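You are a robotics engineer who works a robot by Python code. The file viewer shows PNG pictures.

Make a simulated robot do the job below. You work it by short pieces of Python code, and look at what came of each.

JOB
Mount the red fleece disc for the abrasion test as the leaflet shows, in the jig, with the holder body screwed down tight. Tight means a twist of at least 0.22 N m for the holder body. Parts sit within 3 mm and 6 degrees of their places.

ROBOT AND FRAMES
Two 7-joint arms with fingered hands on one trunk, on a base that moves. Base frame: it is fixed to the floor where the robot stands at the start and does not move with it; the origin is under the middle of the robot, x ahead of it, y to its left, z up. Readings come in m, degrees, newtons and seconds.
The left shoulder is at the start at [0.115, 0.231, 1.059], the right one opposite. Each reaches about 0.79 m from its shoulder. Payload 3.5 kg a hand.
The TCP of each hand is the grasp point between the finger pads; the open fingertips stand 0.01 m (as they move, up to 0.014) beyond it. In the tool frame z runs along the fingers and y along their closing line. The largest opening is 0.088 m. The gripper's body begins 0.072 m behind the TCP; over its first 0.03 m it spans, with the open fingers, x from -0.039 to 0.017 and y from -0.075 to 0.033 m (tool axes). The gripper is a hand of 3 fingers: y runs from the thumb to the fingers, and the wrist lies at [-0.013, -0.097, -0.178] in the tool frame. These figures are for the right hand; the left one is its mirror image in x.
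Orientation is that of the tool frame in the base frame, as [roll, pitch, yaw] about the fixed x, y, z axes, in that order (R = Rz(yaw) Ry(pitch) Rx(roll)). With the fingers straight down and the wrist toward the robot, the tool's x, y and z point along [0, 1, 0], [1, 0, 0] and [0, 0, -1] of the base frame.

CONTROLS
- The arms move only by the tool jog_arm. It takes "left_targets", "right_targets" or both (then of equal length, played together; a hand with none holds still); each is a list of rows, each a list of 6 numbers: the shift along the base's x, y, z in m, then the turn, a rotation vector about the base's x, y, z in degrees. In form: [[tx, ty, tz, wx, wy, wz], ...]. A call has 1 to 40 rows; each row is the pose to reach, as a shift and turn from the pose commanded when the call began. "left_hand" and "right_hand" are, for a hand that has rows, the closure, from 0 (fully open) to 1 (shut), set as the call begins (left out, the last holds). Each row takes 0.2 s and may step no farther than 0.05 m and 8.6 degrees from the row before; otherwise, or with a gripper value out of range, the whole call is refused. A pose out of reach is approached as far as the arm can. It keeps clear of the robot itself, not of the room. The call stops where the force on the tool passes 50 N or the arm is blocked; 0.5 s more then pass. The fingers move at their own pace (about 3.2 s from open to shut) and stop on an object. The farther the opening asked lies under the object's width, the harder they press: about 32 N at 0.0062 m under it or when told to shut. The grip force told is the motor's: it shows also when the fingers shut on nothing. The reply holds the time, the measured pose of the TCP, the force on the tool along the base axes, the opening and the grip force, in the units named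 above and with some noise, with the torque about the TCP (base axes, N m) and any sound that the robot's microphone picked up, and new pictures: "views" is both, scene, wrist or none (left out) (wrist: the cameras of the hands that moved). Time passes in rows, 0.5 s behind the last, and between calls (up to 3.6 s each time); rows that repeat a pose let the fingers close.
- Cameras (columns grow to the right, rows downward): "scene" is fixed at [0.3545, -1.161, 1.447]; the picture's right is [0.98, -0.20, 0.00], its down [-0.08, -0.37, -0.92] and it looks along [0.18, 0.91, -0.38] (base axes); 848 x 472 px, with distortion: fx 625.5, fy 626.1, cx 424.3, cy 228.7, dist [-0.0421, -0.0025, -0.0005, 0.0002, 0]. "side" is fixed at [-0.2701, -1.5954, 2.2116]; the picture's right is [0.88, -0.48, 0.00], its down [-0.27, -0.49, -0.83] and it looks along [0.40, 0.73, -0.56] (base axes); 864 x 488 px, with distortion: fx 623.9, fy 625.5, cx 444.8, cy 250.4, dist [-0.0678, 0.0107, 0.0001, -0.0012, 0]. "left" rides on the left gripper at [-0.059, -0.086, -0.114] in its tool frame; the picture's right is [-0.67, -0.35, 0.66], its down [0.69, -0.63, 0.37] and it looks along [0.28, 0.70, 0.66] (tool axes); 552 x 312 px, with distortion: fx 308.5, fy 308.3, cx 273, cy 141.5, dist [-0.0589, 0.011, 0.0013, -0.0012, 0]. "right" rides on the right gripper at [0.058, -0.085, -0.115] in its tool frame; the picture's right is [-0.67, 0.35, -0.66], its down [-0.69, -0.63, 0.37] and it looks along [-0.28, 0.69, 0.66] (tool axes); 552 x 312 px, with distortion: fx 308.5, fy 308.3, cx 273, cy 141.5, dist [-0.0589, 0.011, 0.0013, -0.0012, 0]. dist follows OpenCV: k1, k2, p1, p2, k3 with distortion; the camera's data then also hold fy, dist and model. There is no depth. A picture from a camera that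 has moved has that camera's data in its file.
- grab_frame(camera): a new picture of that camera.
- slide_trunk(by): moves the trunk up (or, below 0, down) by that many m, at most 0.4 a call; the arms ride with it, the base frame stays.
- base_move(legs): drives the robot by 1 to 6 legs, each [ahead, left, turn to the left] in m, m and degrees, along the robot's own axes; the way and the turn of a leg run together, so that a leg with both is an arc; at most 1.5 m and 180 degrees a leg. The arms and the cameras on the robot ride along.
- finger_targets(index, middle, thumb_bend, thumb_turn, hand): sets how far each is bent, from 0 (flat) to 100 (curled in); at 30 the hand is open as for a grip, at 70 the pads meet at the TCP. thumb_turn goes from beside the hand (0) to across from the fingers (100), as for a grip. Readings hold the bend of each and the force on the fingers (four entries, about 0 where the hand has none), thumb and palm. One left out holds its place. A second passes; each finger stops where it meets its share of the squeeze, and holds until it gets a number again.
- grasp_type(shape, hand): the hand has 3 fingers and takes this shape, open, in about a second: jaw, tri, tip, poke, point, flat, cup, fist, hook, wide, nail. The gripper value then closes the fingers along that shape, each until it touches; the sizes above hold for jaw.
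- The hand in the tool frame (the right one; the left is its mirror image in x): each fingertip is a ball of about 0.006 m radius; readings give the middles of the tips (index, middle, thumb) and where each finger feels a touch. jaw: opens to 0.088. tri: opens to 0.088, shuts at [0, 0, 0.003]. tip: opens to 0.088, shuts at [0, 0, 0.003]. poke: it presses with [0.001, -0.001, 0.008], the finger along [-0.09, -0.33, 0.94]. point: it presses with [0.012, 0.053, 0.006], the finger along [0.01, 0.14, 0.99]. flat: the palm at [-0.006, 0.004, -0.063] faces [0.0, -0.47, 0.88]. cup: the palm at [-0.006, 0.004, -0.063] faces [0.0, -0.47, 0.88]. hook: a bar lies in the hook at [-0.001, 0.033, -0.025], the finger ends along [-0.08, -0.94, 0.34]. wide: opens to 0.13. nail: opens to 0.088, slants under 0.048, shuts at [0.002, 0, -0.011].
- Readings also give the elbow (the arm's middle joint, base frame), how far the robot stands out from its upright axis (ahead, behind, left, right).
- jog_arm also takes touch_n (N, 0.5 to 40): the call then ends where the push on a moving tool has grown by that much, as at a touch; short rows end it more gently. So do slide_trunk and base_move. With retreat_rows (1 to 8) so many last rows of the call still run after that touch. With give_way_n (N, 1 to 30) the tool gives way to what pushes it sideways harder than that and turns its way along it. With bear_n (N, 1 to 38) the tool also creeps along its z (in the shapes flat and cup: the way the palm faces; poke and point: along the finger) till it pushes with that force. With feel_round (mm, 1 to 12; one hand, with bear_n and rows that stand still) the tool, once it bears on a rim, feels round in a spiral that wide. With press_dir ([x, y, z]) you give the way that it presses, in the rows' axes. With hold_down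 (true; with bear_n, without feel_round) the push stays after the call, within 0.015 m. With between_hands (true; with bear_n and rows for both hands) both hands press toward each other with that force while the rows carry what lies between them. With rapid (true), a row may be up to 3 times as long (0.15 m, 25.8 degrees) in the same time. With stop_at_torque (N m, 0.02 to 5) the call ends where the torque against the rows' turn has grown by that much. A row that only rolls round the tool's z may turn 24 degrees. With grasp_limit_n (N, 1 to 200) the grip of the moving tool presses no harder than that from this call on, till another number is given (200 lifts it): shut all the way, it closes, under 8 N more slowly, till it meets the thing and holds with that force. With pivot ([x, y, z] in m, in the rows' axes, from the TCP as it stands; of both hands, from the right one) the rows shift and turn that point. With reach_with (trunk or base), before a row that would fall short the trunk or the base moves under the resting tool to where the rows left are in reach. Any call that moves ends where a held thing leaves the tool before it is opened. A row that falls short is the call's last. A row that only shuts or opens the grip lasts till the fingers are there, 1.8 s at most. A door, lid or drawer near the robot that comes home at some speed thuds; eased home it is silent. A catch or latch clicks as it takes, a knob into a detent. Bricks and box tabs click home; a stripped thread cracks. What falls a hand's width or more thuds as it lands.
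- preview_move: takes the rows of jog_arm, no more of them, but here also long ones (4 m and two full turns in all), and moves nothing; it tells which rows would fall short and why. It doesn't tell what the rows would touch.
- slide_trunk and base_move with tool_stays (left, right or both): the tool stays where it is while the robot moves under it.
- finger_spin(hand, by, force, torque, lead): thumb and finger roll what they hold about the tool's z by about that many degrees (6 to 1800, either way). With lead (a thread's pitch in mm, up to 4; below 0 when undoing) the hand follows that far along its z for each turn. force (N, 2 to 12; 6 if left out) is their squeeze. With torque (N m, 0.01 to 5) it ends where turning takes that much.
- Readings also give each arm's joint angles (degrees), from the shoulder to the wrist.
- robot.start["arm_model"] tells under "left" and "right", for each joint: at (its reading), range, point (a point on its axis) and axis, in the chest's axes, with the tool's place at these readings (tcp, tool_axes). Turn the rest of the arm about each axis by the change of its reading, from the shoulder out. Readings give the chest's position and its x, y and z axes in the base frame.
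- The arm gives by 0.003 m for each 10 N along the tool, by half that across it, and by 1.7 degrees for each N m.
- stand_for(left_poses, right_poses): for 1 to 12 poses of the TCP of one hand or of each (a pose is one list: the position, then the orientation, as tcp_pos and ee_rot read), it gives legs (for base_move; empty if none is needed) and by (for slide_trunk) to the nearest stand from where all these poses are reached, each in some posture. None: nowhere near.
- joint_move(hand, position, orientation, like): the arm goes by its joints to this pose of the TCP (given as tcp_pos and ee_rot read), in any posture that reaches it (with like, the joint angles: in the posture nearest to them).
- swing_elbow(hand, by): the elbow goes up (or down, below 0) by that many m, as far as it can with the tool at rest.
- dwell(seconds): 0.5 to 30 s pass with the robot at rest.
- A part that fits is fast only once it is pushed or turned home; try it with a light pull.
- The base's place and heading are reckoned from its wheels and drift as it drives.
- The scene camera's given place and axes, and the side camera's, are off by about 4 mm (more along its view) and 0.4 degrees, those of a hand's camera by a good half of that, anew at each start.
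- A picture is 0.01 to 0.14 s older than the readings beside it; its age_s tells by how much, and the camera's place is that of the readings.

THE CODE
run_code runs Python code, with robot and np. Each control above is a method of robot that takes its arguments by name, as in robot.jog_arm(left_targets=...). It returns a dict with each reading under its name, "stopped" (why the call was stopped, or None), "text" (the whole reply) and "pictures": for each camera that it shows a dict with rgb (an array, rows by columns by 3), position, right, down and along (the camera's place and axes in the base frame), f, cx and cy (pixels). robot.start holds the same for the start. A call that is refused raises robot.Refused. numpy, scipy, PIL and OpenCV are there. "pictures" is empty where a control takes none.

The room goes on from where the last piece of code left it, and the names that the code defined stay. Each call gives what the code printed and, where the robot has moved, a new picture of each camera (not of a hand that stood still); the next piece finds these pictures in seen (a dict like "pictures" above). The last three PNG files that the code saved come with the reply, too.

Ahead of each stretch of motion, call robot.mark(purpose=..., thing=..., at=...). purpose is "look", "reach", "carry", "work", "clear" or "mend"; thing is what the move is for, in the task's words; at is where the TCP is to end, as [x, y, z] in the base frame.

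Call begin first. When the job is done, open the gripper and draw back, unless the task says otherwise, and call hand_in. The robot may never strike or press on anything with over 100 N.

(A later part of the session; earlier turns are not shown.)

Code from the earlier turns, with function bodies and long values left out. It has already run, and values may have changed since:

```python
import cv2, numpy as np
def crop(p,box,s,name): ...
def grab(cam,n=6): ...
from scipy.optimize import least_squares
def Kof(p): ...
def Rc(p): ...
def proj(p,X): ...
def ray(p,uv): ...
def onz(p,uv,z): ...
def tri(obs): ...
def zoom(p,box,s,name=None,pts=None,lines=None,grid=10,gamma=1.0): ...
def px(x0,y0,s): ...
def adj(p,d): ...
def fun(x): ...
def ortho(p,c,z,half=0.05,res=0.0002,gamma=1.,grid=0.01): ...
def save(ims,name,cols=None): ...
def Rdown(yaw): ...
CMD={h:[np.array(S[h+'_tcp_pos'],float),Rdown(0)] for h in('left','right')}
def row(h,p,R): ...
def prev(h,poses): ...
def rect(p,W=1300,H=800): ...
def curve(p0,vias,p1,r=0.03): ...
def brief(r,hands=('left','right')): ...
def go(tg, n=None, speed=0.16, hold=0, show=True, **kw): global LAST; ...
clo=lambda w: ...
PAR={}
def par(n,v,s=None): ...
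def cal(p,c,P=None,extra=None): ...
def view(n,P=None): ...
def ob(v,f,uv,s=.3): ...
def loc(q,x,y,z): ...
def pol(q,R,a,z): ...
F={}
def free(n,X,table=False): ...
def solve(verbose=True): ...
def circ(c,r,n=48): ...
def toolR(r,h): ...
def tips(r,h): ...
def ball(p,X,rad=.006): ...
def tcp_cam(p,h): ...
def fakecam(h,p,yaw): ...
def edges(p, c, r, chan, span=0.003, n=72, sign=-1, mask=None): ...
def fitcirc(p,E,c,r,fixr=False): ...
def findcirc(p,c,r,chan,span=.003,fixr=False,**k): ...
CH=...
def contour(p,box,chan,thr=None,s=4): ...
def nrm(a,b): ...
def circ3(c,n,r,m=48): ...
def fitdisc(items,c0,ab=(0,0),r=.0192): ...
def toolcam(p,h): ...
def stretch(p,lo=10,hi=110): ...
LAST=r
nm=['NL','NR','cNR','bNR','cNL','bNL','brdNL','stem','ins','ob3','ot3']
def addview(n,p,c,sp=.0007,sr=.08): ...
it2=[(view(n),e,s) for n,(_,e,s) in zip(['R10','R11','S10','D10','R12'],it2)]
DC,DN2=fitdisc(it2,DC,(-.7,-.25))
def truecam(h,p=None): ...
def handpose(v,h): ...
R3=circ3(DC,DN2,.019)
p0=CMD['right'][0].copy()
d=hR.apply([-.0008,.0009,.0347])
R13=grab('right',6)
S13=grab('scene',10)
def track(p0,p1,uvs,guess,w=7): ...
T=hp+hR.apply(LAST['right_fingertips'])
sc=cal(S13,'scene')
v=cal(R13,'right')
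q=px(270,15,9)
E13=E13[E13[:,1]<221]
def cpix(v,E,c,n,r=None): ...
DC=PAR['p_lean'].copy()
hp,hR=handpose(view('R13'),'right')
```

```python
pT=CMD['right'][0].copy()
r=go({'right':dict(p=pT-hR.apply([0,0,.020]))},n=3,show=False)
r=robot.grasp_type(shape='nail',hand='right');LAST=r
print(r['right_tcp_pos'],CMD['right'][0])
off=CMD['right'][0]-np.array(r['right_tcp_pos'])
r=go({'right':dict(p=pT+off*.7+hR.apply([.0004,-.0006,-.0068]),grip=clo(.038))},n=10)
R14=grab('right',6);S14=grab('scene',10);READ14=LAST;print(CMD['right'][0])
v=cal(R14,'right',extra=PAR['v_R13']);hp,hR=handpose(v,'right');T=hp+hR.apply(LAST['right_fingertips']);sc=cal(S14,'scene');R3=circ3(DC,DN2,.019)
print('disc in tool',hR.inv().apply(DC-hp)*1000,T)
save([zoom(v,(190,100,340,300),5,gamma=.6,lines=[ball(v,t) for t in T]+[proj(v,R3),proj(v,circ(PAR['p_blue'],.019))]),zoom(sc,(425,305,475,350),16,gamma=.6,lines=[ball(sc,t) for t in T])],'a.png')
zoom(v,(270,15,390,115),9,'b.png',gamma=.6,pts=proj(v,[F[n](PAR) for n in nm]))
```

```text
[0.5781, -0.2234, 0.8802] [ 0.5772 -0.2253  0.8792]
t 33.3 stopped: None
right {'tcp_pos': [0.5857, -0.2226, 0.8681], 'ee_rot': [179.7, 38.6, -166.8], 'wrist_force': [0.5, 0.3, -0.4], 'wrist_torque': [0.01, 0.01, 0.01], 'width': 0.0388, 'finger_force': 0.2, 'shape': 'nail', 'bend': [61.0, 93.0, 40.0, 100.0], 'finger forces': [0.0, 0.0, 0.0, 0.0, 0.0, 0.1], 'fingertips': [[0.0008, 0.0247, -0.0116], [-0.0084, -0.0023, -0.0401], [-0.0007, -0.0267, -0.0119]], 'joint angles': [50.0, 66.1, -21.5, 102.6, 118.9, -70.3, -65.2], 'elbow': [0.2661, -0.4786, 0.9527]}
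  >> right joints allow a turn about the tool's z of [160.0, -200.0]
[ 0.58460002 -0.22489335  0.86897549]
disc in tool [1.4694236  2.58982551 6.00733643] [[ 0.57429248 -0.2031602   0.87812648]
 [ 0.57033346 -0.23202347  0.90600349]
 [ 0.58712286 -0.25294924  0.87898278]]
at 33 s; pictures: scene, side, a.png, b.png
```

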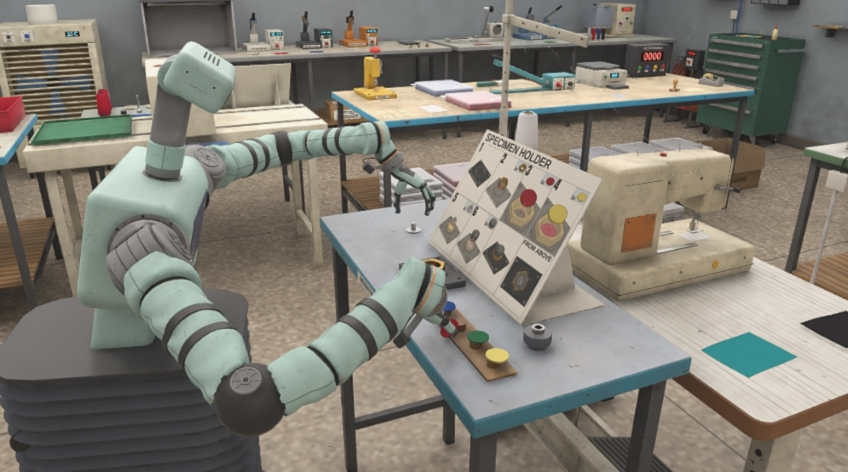

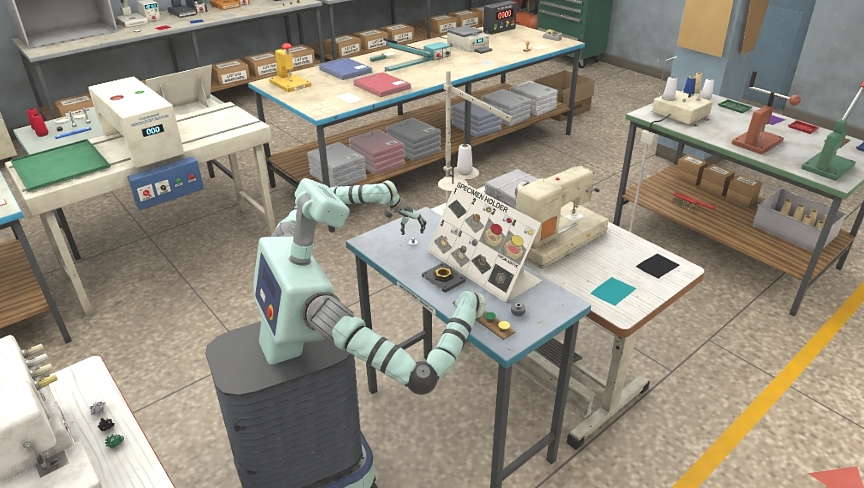

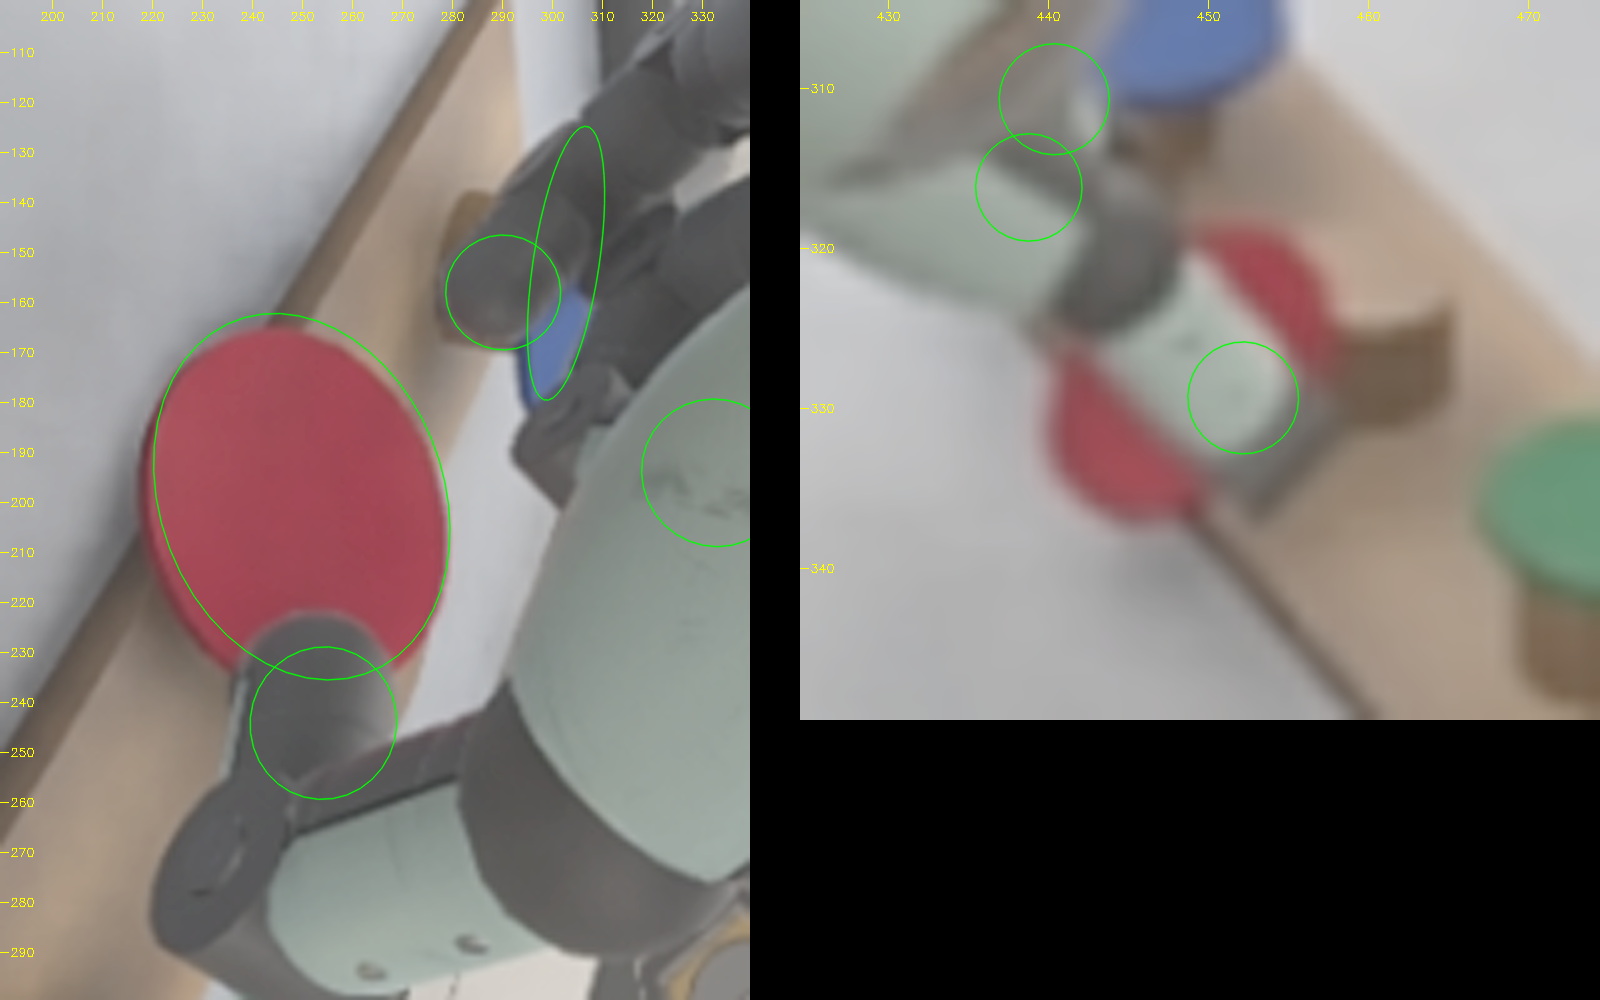

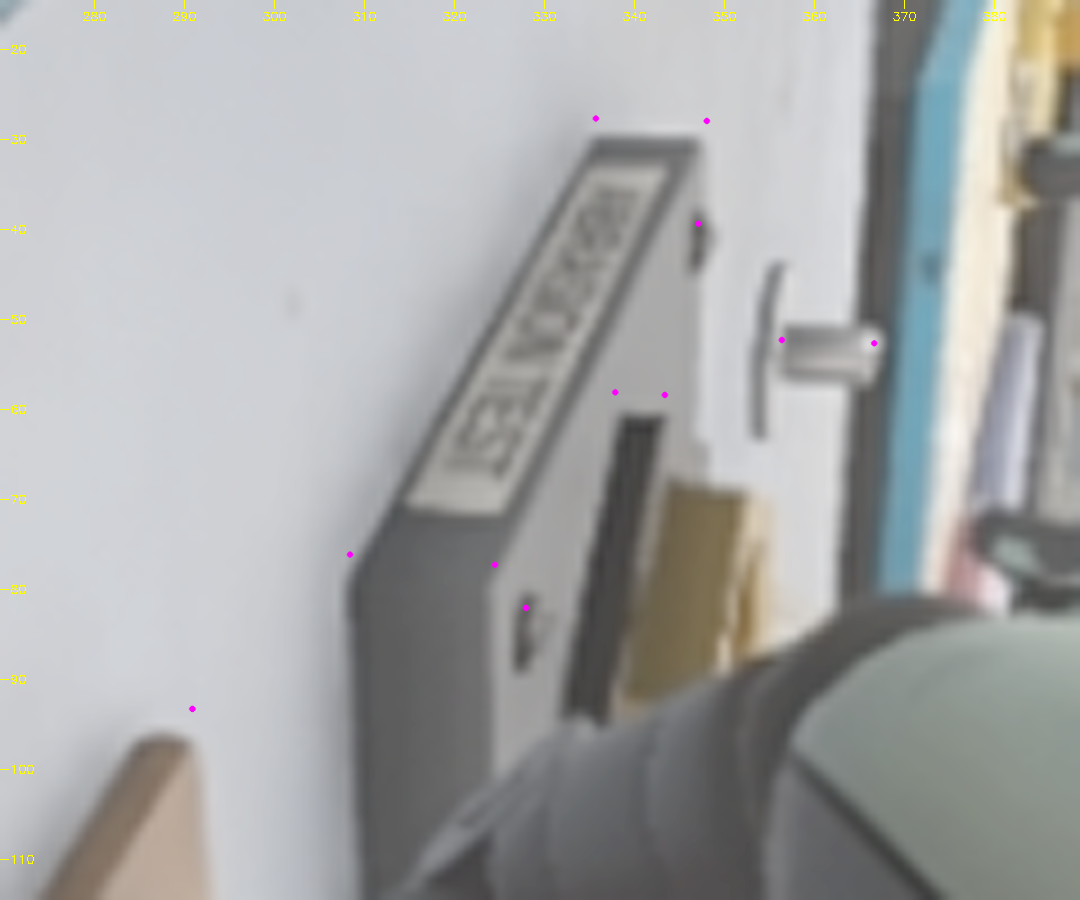

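```python
def pnp(p,h,X,uv,sig,sp=.0015,sr=.3):
    v0=cal(p,h);X=np.array(X);uv=np.array(uv);sig=np.broadcast_to(sig,len(X))[:,None]
    s=least_squares(lambda d:np.r_[((proj(adj(v0,d),X)-uv)/sig).ravel(),d[:3]/sp,d[3:]/np.radians(sr)],np.zeros(6),x_scale=.001,loss='soft_l1')
    v=adj(v0,s.x);print('pnp',(s.x*1000).round(1),'res',np.abs(proj(v,X)-uv).max(1).round(1));return v
LM=['cNL','bNL','bNR','NR','NL','brdNL','brdB','ob3','ot3','ins']
def leanpose(p,usedisc=True):
    X=np.array([F[n](PAR) for n in LM]);u0=proj(view('R13'),X)
    u,er=track(R13,p,u0,proj(cal(p,'right'),X)+[-.5,1.5]);u,er=track(R13,p,u0,u,5)
    v=pnp(p,'right',X,u,.3)
    if usedisc:
        c=proj(v,DC)[0].astype(int);E=contour(p,(c[0]-42,c[1]-46,c[0]+42,c[1]+44),CH['red']);E=E[(E[:,1]<213)&(E[:,0]<283)]
        uv,x=cpix(v,E,DC,DN2,.0192);v=pnp(p,'right',np.r_[X,[DC]],np.r_[u,[uv]],.3)
    return v
v=leanpose(R14);hp,hR=handpose(v,'right');print(hp,READ14['right_tcp_pos'],'disc in tool',hR.inv().apply(DC-hp)*1000,hR.inv().apply(DN2))
tc=truecam('right');R14b=grab('right',16)
save([zoom(stretch(R14b,10,130),(210,205,280,275),11,lines=[ball(tc,np.array(t)) for t in READ14['right_fingertips']]),zoom(stretch(R14b,10,130),(255,120,325,190),11,lines=[ball(tc,np.array(t)) for t in READ14['right_fingertips']])],'a.png')
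```

```text
pnp [-2.   2.2 -0.4 -0.4  1.6  3.1] res [0.1 0.2 0.1 0.2 0.2 0.  0.  0.  0.2 0. ]
pnp [-2.7  0.9  0.5 -2.3 -0.1  2.5] res [0.2 0.3 0.1 0.3 0.3 0.1 0.2 0.  0.3 0.2 0.2]
[ 0.5853696  -0.22483777  0.86985638] [0.5857, -0.2226, 0.8681] disc in tool [0.14868553 1.60217017 7.65017206] [-6.71760340e-04  9.62557955e-03 -9.99953447e-01]
at 33 s; pictures: a.png
```

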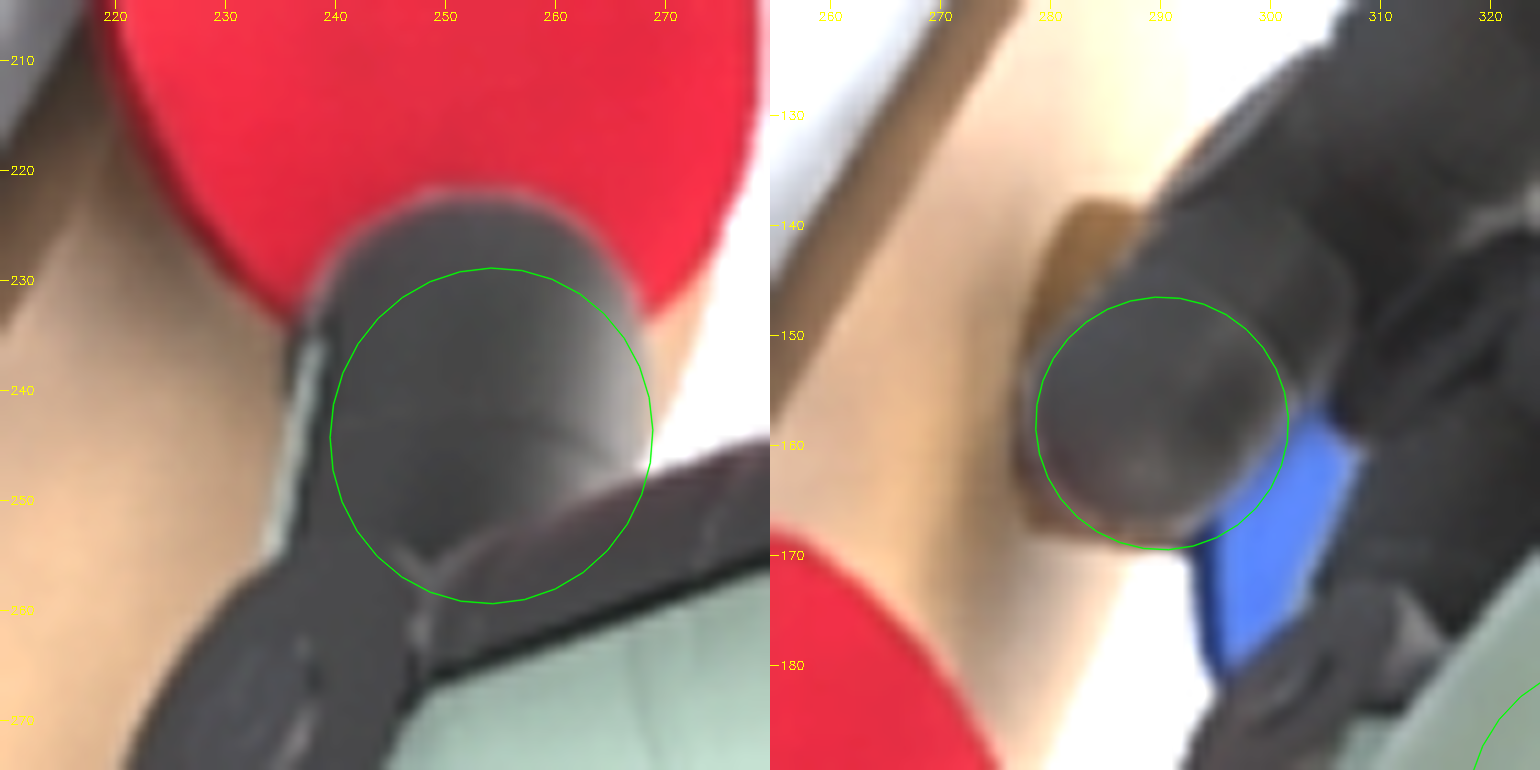

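```python
r=go({'right':dict(p=CMD['right'][0]+hR.apply([-.0009,.0015,.012]))},n=4)
R15=grab('right',6);S15=grab('scene',10);READ15=LAST;print(CMD['right'][0])
v=leanpose(R15,False);hp,hR=handpose(v,'right');print('disc in tool',hR.inv().apply(DC-hp)*1000)
v=leanpose(R15);hp,hR=handpose(v,'right');T=hp+hR.apply(LAST['right_fingertips']);sc=cal(S15,'scene')
print('disc in tool',hR.inv().apply(DC-hp)*1000,T)
save([zoom(v,(190,100,340,300),5,gamma=.6,lines=[proj(v,R3),proj(v,circ(PAR['p_blue'],.019))]),zoom(sc,(425,305,475,350),16,gamma=.6,lines=[ball(sc,t) for t in T])],'a.png')
```

```text
t 34.6 stopped: None
right {'tcp_pos': [0.5931, -0.2199, 0.86], 'ee_rot': [179.6, 38.6, -166.9], 'wrist_force': [-0.8, 0.8, 0.1], 'wrist_torque': [0.01, -0.01, -0.03], 'width': 0.0388, 'finger_force': 0.2, 'shape': 'nail', 'bend': [61.0, 93.0, 40.0, 100.0], 'finger forces': [0.1, 0.0, 0.1, 0.1, 0.1, 0.0], 'fingertips': [[0.0008, 0.0247, -0.0116], [-0.0084, -0.0023, -0.0401], [-0.0007, -0.0267, -0.0119]], 'joint angles': [50.6, 64.3, -22.5, 100.8, 117.8, -70.2, -66.1], 'elbow': [0.2692, -0.4754, 0.9443]}
  >> right joints allow a turn about the tool's z of [150.0, -200.0]
[ 0.59220723 -0.22151009  0.86015824]
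pnp [-2.3  0.5  0.7 -0.2  1.   0.5] res [0.  0.  0.1 0.1 0.2 0.1 0.1 0.1 0.3 0.1]
disc in tool [ 0.93081132 -0.2662464  -4.4910937 ]
pnp [-2.3  0.5  0.7 -0.2  1.   0.5] res [0.  0.  0.1 0.1 0.2 0.1 0.1 0.1 0.3 0.1]
pnp [-2.5  0.1  1.1 -1.5 -0.7  0.5] res [0.1 0.1 0.  0.1 0.3 0.2 0.2 0.2 0.3 0.  0.2]
disc in tool [ 1.01295085  0.17392522 -4.03122548] [[ 0.57942106 -0.19939897  0.86993539]
 [ 0.57546254 -0.22820439  0.89787224]
 [ 0.5922981  -0.2491737   0.87091408]]
at 35 s; pictures: scene, right, side, a.png
```

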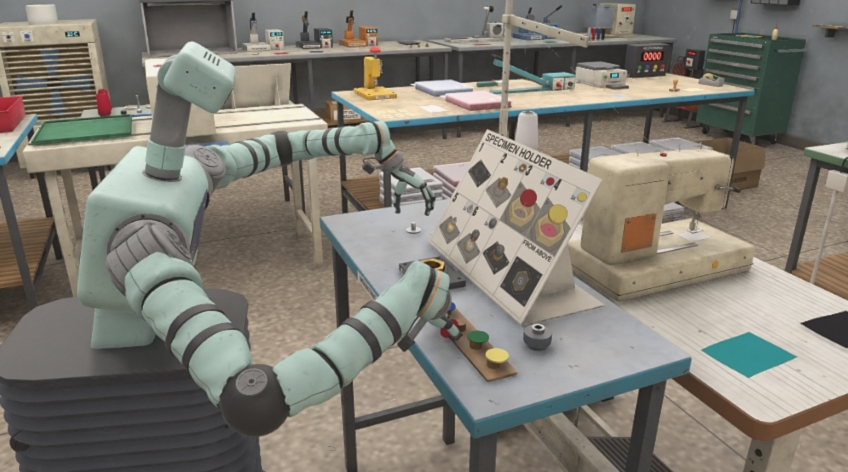

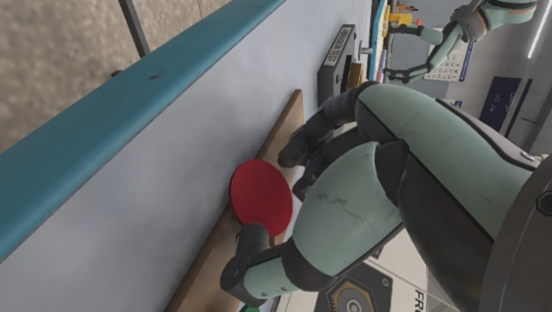

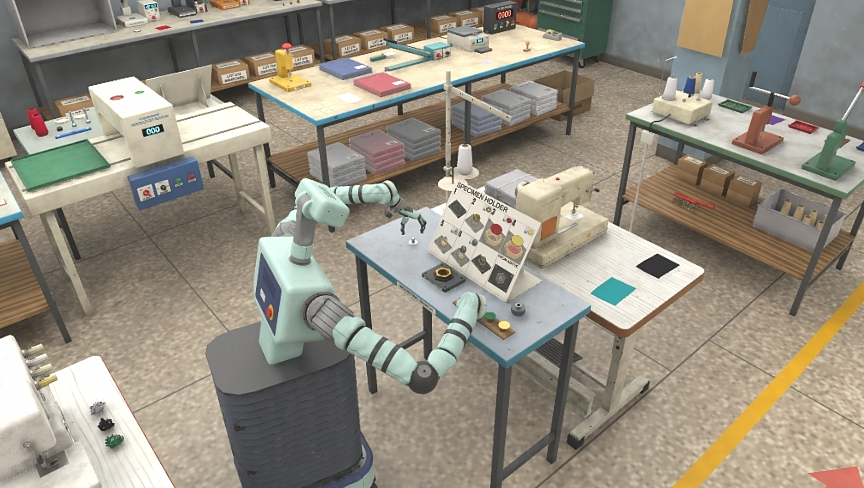

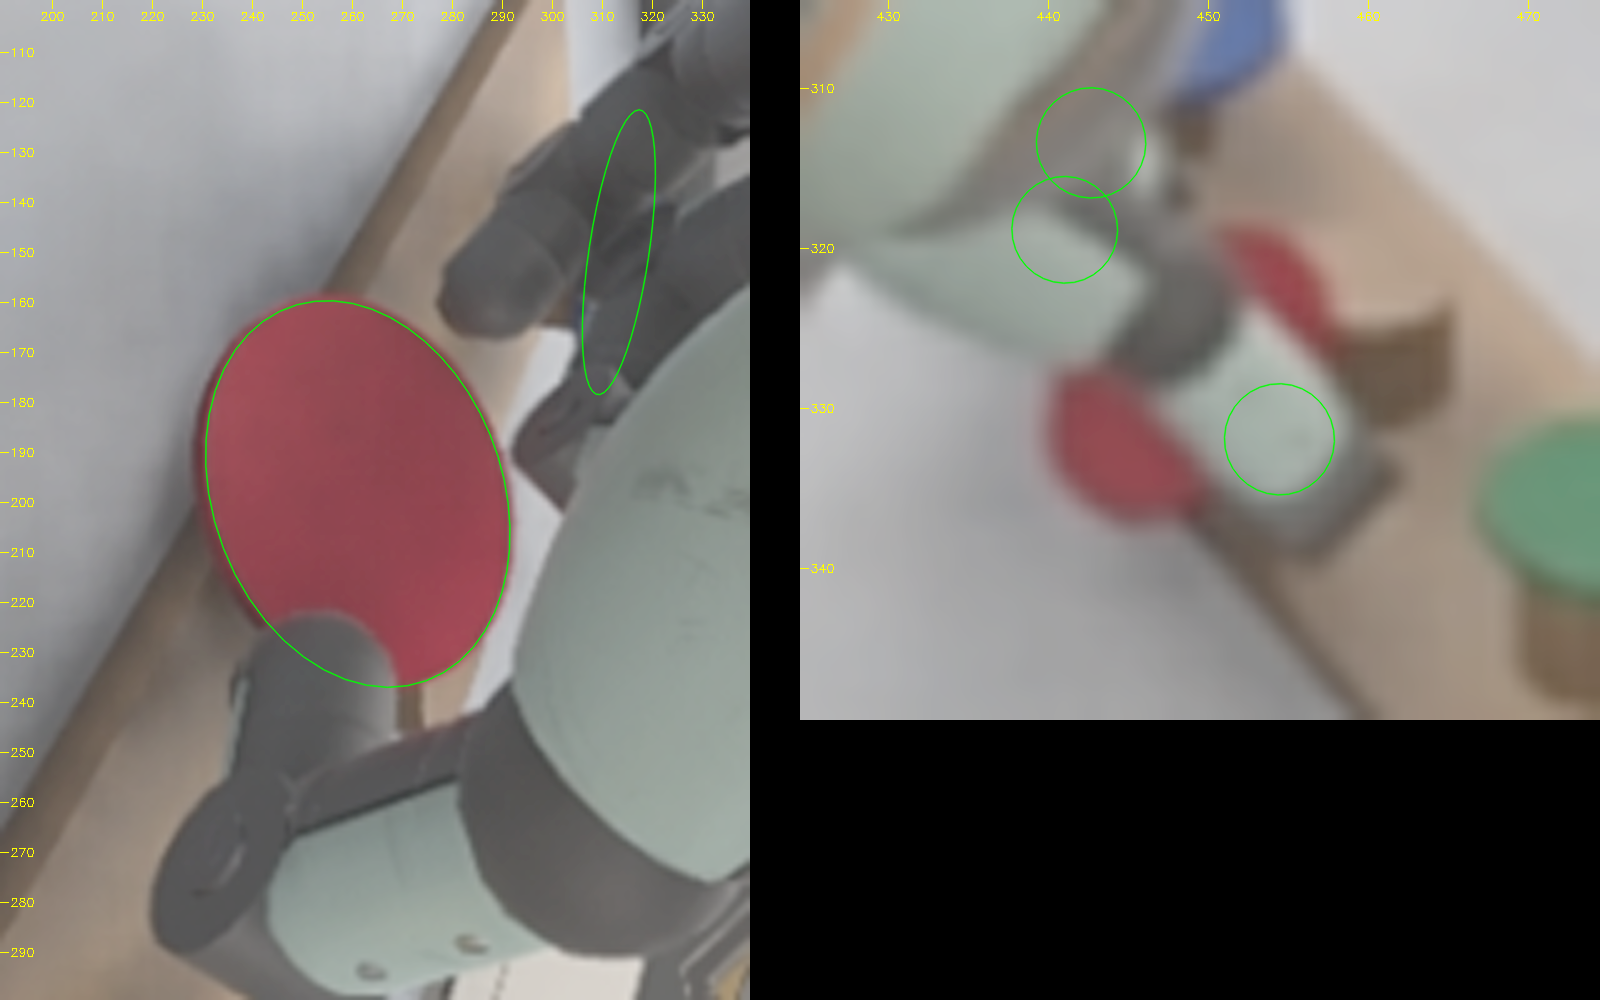

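```python
r=go({'right':dict(p=CMD['right'][0]+hR.apply([0,0,.0012]),grip=clo(.019))},n=1,hold=3,grasp_limit_n=2.5)
R16=grab('right',6);S16=grab('scene',10);READ16=LAST;print(CMD['right'][0])
v=leanpose(R16,False);hp,hR=handpose(v,'right');print('disc in tool',hR.inv().apply(DC-hp)*1000)
T=hp+hR.apply(LAST['right_fingertips']);sc=cal(S16,'scene')
save([zoom(v,(200,120,320,290),6,gamma=.6,lines=[proj(v,R3)]),zoom(sc,(425,305,475,350),16,gamma=.6,lines=[proj(sc,R3)])],'a.png')
```

```text
t 35.8 stopped: None
right {'tcp_pos': [0.5936, -0.2198, 0.8597], 'ee_rot': [179.7, 38.6, -166.8], 'wrist_force': [-1.3, -0.8, 1.4], 'mean force': [-0.41, 0.22, 1.25], 'wrist_torque': [0.01, 0.0, -0.02], 'width': 0.0317, 'finger_force': 2.4, 'shape': 'nail', 'bend': [65.0, 96.0, 45.0, 100.0], 'finger forces': [2.7, 0.1, 0.0, 0.0, 2.5, 0.1], 'fingertips': [[0.001, 0.0222, -0.0105], [-0.0077, -0.0029, -0.0433], [0.0009, -0.0232, -0.0115]], 'touch': [[-0.0003, 0.0179, -0.0051], None, [-0.0001, -0.019, -0.0058]], 'joint angles': [50.7, 64.2, -22.6, 100.6, 117.7, -70.2, -66.2], 'elbow': [0.273, -0.4748, 0.9448]}
  >> right joints allow a turn about the tool's z of [150.0, -200.0]
[ 0.59293266 -0.22133366  0.85921876]
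pnp [-1.7  0.1 -0.5 -1.1  1.4  2.6] res [0.1 0.  0.2 0.  0.2 0.  0.2 0.1 0.2 0. ]
disc in tool [ 0.98754291 -0.20163455 -5.05674445]
at 36 s; pictures: scene, right, side, a.png
```

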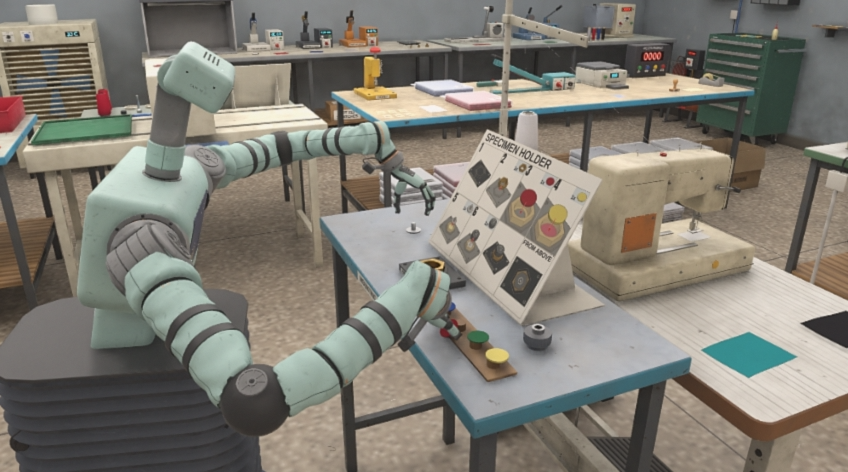

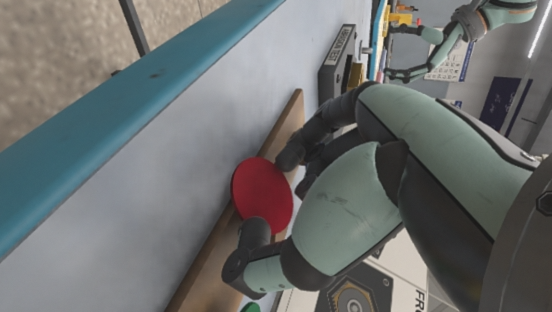

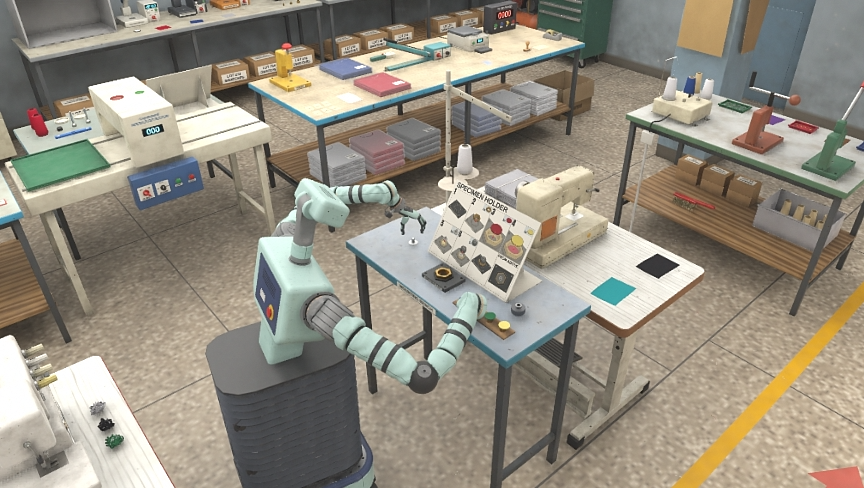

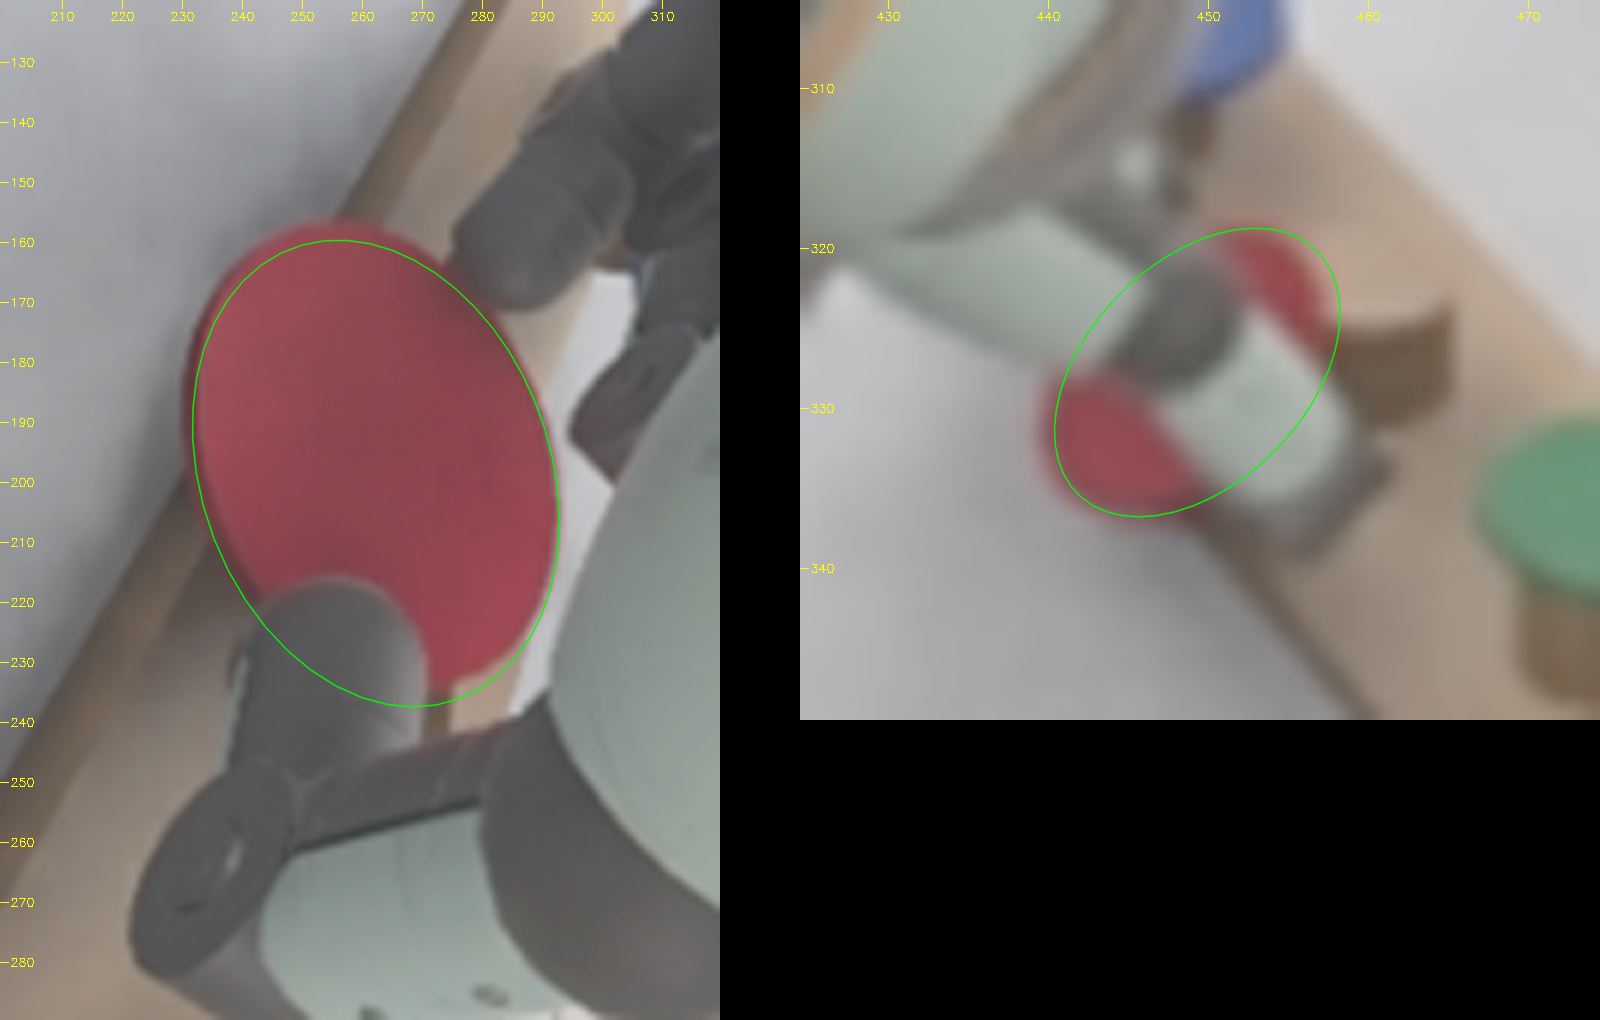

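```python
R16b=grab('right',24)
def st2(p,lo=10,hi=120): return stretch(p,lo,hi)
save([zoom(st2(R15),(258,135,308,185),15),zoom(st2(R16b),(258,135,308,185),15),zoom(st2(R15),(225,205,275,255),15),zoom(st2(R16b),(225,205,275,255),15)],'a.png',2)
tc=truecam('right')
for z in(-.007,-.006,-.005,-.004,-.003): print(z,(onz(tc,[(277,160),(235.8,233),(239,226)],z)*1000).round(1).tolist())
E=contour(R16b,(220,148,300,242),CH['red']);E=E[(E[:,1]<213)|(E[:,0]>274)]
Es=contour(S16,(432,325,452,344),CH['red'])
for z in(-.007,-.006,-.005,-.004): print(fitcirc(tc,E,np.array([0,0,z]),.019))
```

```text
-0.007 [[4.8, 21.4, -7.0], [6.7, -25.6, -7.0], [6.8, -22.1, -7.0]]
-0.006 [[4.3, 22.4, -6.0], [6.2, -25.0, -6.0], [6.4, -21.6, -6.0]]
-0.005 [[3.8, 23.3, -5.0], [5.7, -24.5, -5.0], [5.9, -21.0, -5.0]]
-0.004 [[3.3, 24.3, -4.0], [5.2, -24.0, -4.0], [5.4, -20.4, -4.0]]
-0.003 [[2.8, 25.3, -3.0], [4.7, -23.4, -3.0], [4.9, -19.8, -3.0]]
(array([ 0.00280853, -0.00083545, -0.007     ]), np.float64(0.018587005868519156), np.float64(0.00018098292965993898))
(array([ 2.28905989e-03, -5.93379149e-05, -6.00000000e-03]), np.float64(0.018758999120466996), np.float64(0.00018278497994069637))
(array([ 0.00176959,  0.00071677, -0.005     ]), np.float64(0.018930992936762182), np.float64(0.000184235652110544))
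(array([ 0.00125011,  0.00149288, -0.004     ]), np.float64(0.019102986636751963), np.float64(0.00018568038986579646))
at 36 s; pictures: a.png
```

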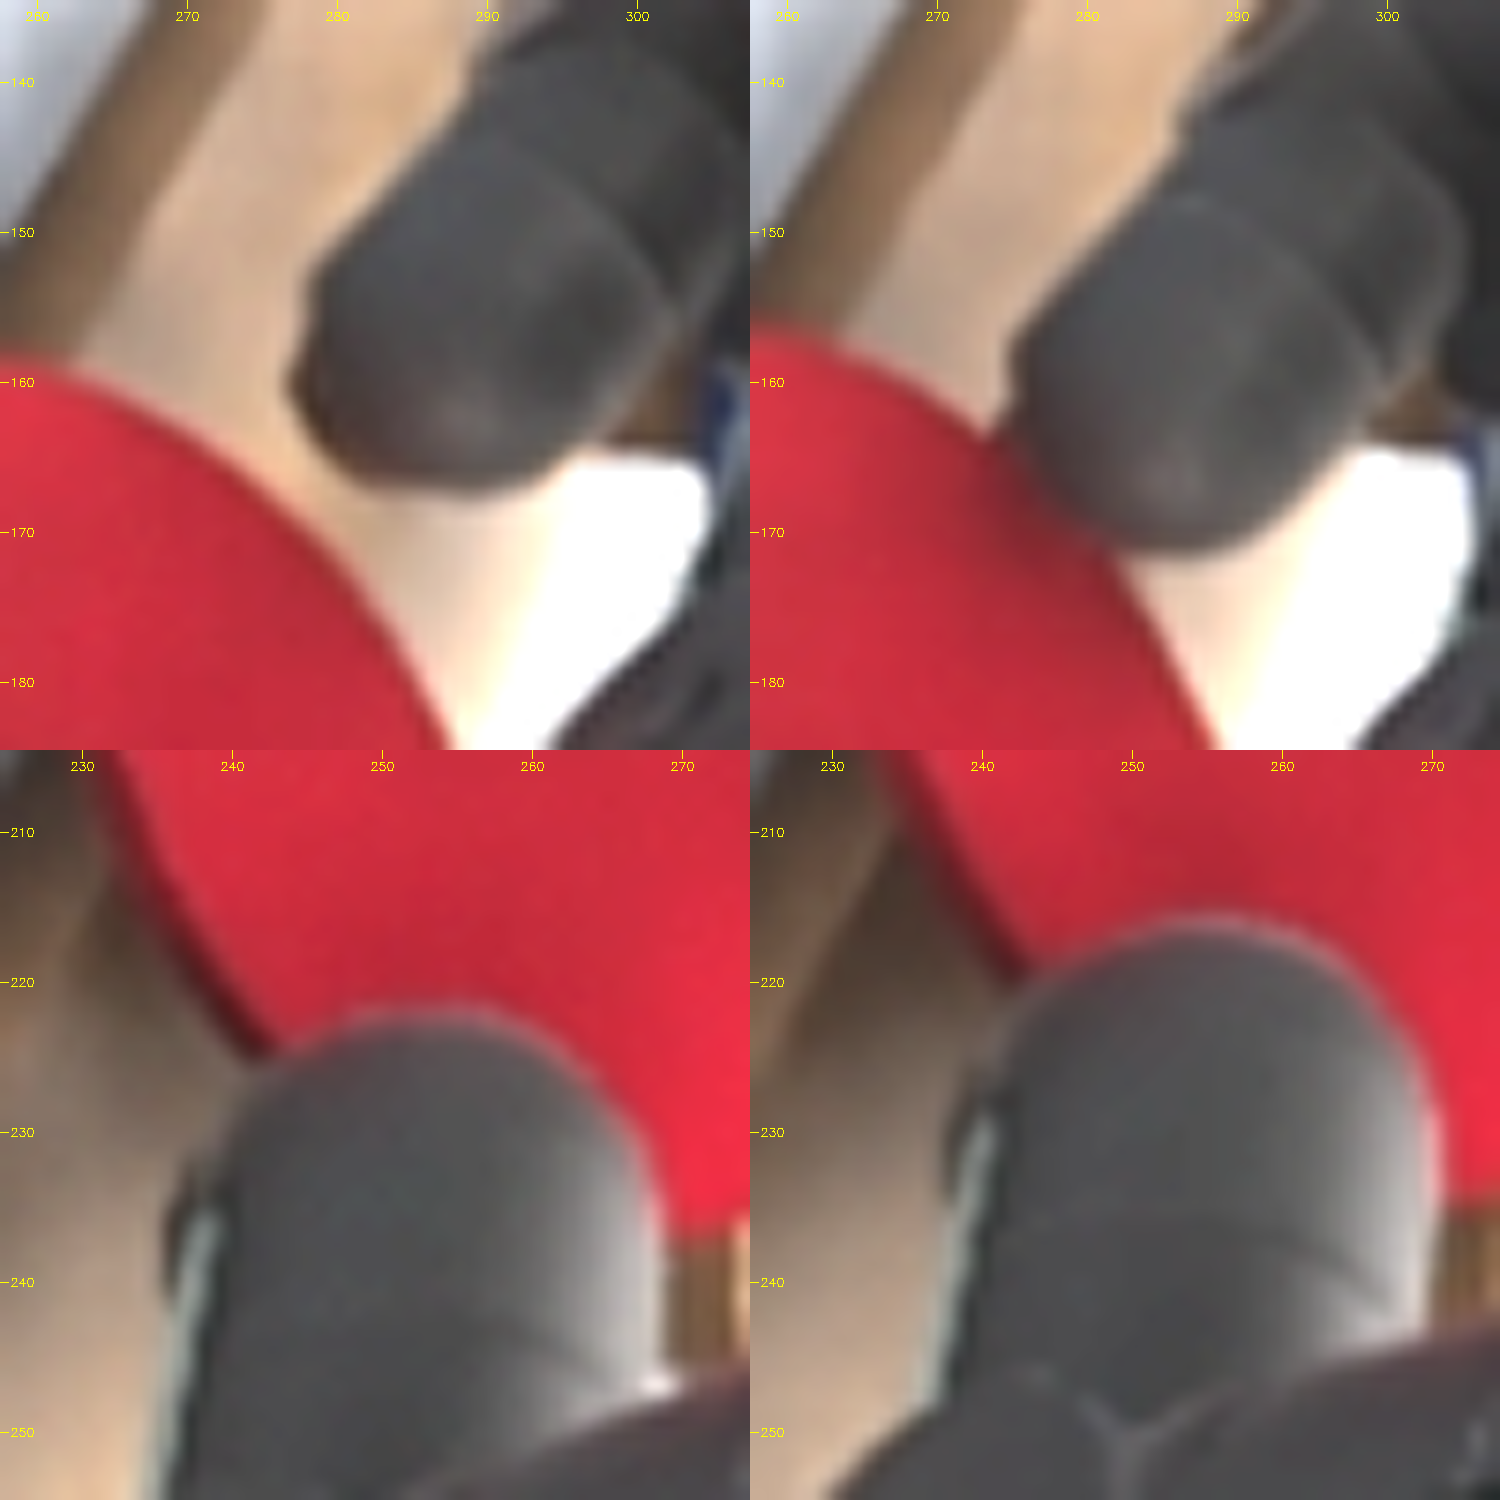

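```python
r=go({'right':dict(p=CMD['right'][0]+hR.apply([-.0005,0,-.0025]))},n=5,hold=2)
R17=grab('right',10);S17=grab('scene',10);READ17=LAST
v=leanpose(R17,False);hp,hR=handpose(v,'right');print('old disc place in tool',hR.inv().apply(DC-hp)*1000)
def intool(p,zs=(-.006,-.005,-.004,-.003),col='red'):
    E=contour(p,(215,145,305,245),CH[col]);E=E[(E[:,1]<208)|(E[:,0]>276)]
    for z in zs: c,rr,e=fitcirc(tc,E,np.array([0,0,z]),.019);print((c*1000).round(2),round(rr*1000,2),round(e*1000,2))
intool(R17);sc=cal(S17,'scene')
save([zoom(st2(R17),(220,135,310,255),8,lines=[proj(v,R3)]),zoom(sc,(425,305,475,350),16,gamma=.6,lines=[proj(sc,R3)])],'a.png')
```

```text
t 37.3 stopped: None
right {'tcp_pos': [0.5926, -0.2205, 0.8612], 'ee_rot': [179.8, 38.6, -166.8], 'wrist_force': [0.7, 0.5, -0.4], 'mean force': [-0.19, 0.03, 0.19], 'wrist_torque': [-0.01, -0.01, 0.01], 'width': 0.0308, 'finger_force': 2.1, 'shape': 'nail', 'bend': [65.0, 96.0, 45.0, 100.0], 'finger forces': [2.0, 0.1, 0.1, 0.0, 1.9, 0.0], 'fingertips': [[0.001, 0.0222, -0.0105], [-0.0077, -0.0029, -0.0433], [0.0015, -0.0231, -0.0105]], 'touch': [[-0.0004, 0.0184, -0.0049], None, [-0.002, -0.0179, -0.0047]], 'joint angles': [50.7, 64.4, -22.5, 100.9, 117.9, -70.2, -66.0], 'elbow': [0.2708, -0.475, 0.9447]}
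  >> right joints allow a turn about the tool's z of [150.0, -200.0]
pnp [-2.  -0.5  0.  -0.6  1.4  1.2] res [0.1 0.  0.2 0.  0.2 0.1 0.2 0.1 0.2 0.1]
old disc place in tool [ 1.70756526 -0.78621347 -4.17051405]
[ 2.32 -0.98 -6.  ] 19.24 0.14
[ 1.8  -0.21 -5.  ] 19.41 0.15
[ 1.28  0.55 -4.  ] 19.59 0.15
[ 0.76  1.32 -3.  ] 19.77 0.15
at 37 s; pictures: scene, side, a.png
```

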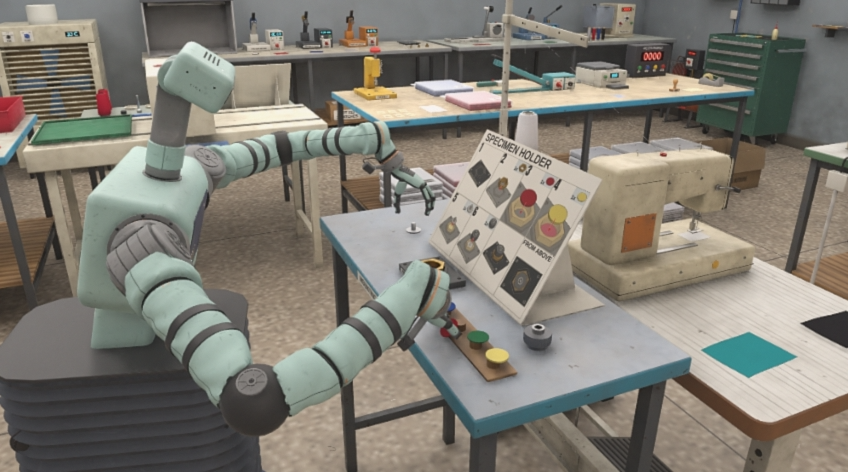

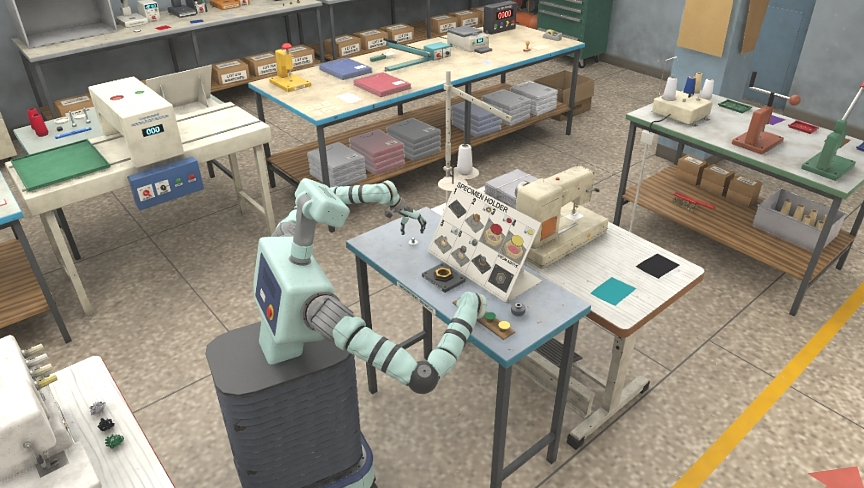

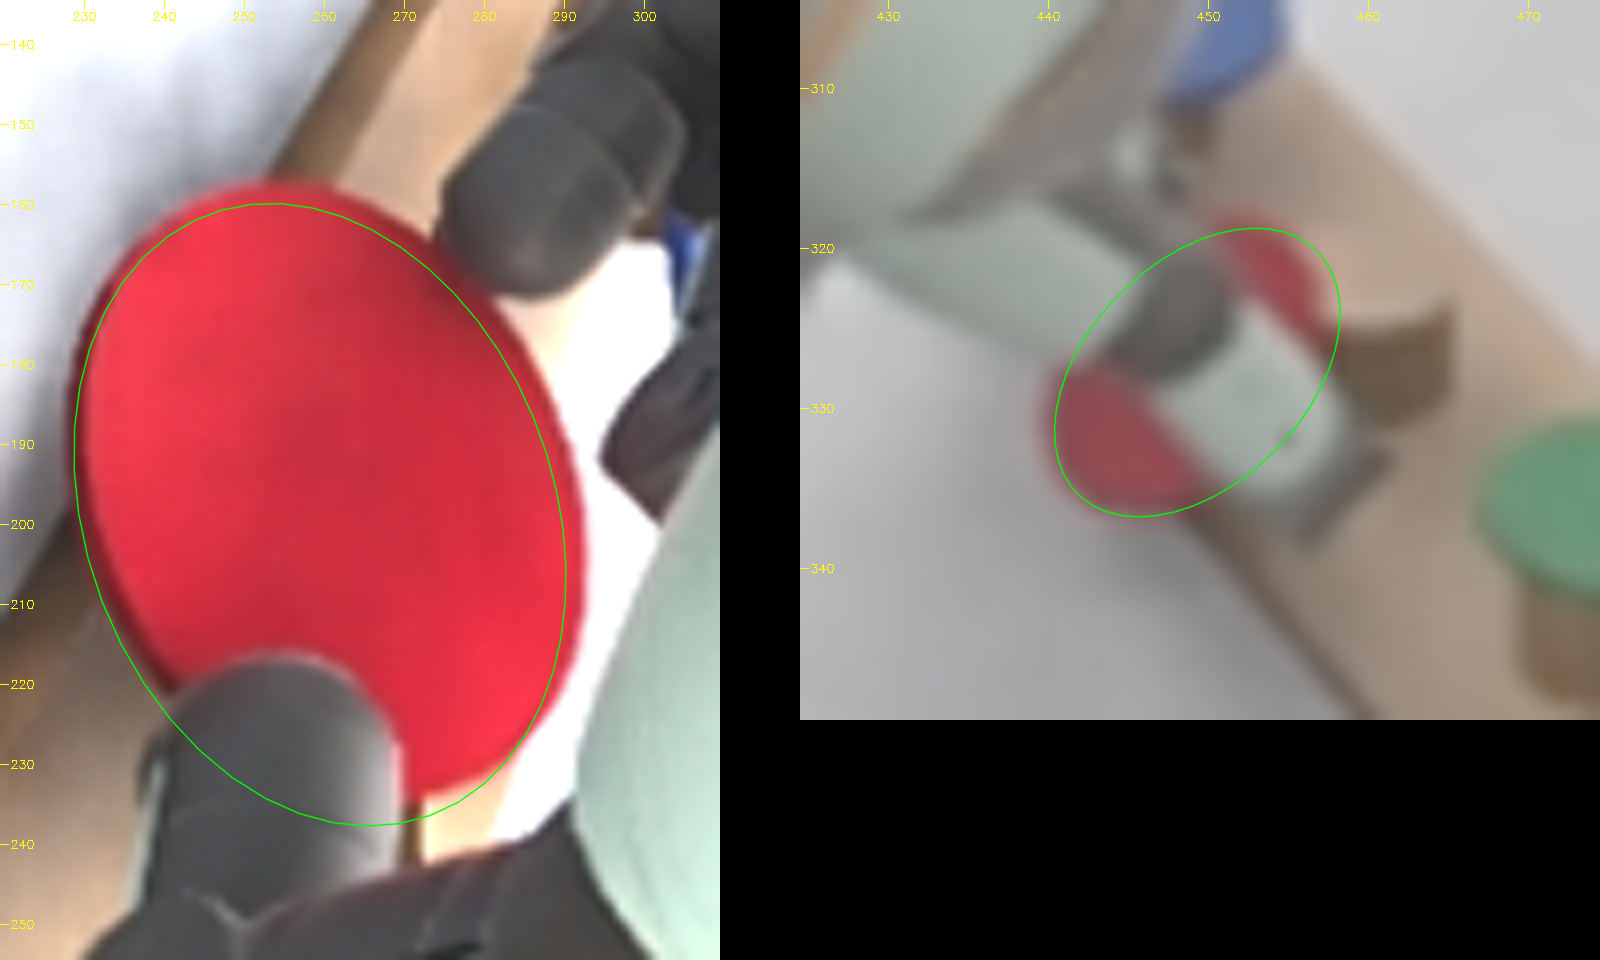

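```python
r=go({'right':dict(p=CMD['right'][0]+[-.002,0,.014])},n=5)
R18=grab('right',10);S18=grab('scene',10);READ18=LAST
intool(R18);sc=cal(S18,'scene')
save([zoom(st2(R18),(220,135,310,255),8),zoom(sc,(425,300,475,345),16,gamma=.6,lines=[proj(sc,R3)])],'a.png')
```

```text
t 38.6 stopped: None
right {'tcp_pos': [0.5907, -0.2193, 0.8746], 'ee_rot': [179.6, 38.6, -166.8], 'wrist_force': [-0.1, 0.1, 0.6], 'wrist_torque': [-0.01, -0.03, 0.02], 'width': 0.0308, 'finger_force': 2.7, 'shape': 'nail', 'bend': [65.0, 96.0, 45.0, 100.0], 'finger forces': [2.1, 0.1, 0.1, 0.0, 2.1, 0.0], 'fingertips': [[0.001, 0.0222, -0.0105], [-0.0077, -0.0029, -0.0433], [0.0015, -0.0231, -0.0105]], 'touch': [[-0.0007, 0.0181, -0.0055], None, [-0.0024, -0.018, -0.0056]], 'joint angles': [51.8, 65.8, -22.1, 101.8, 119.2, -71.0, -64.3], 'elbow': [0.2663, -0.4794, 0.9514]}
  >> right joints allow a turn about the tool's z of [160.0, -190.0]
[ 2.41 -1.31 -6.  ] 19.31 0.17
[ 1.9  -0.55 -5.  ] 19.49 0.17
[ 1.38  0.22 -4.  ] 19.66 0.17
[ 0.86  0.98 -3.  ] 19.84 0.17
at 39 s; pictures: scene, right, side, a.png
```

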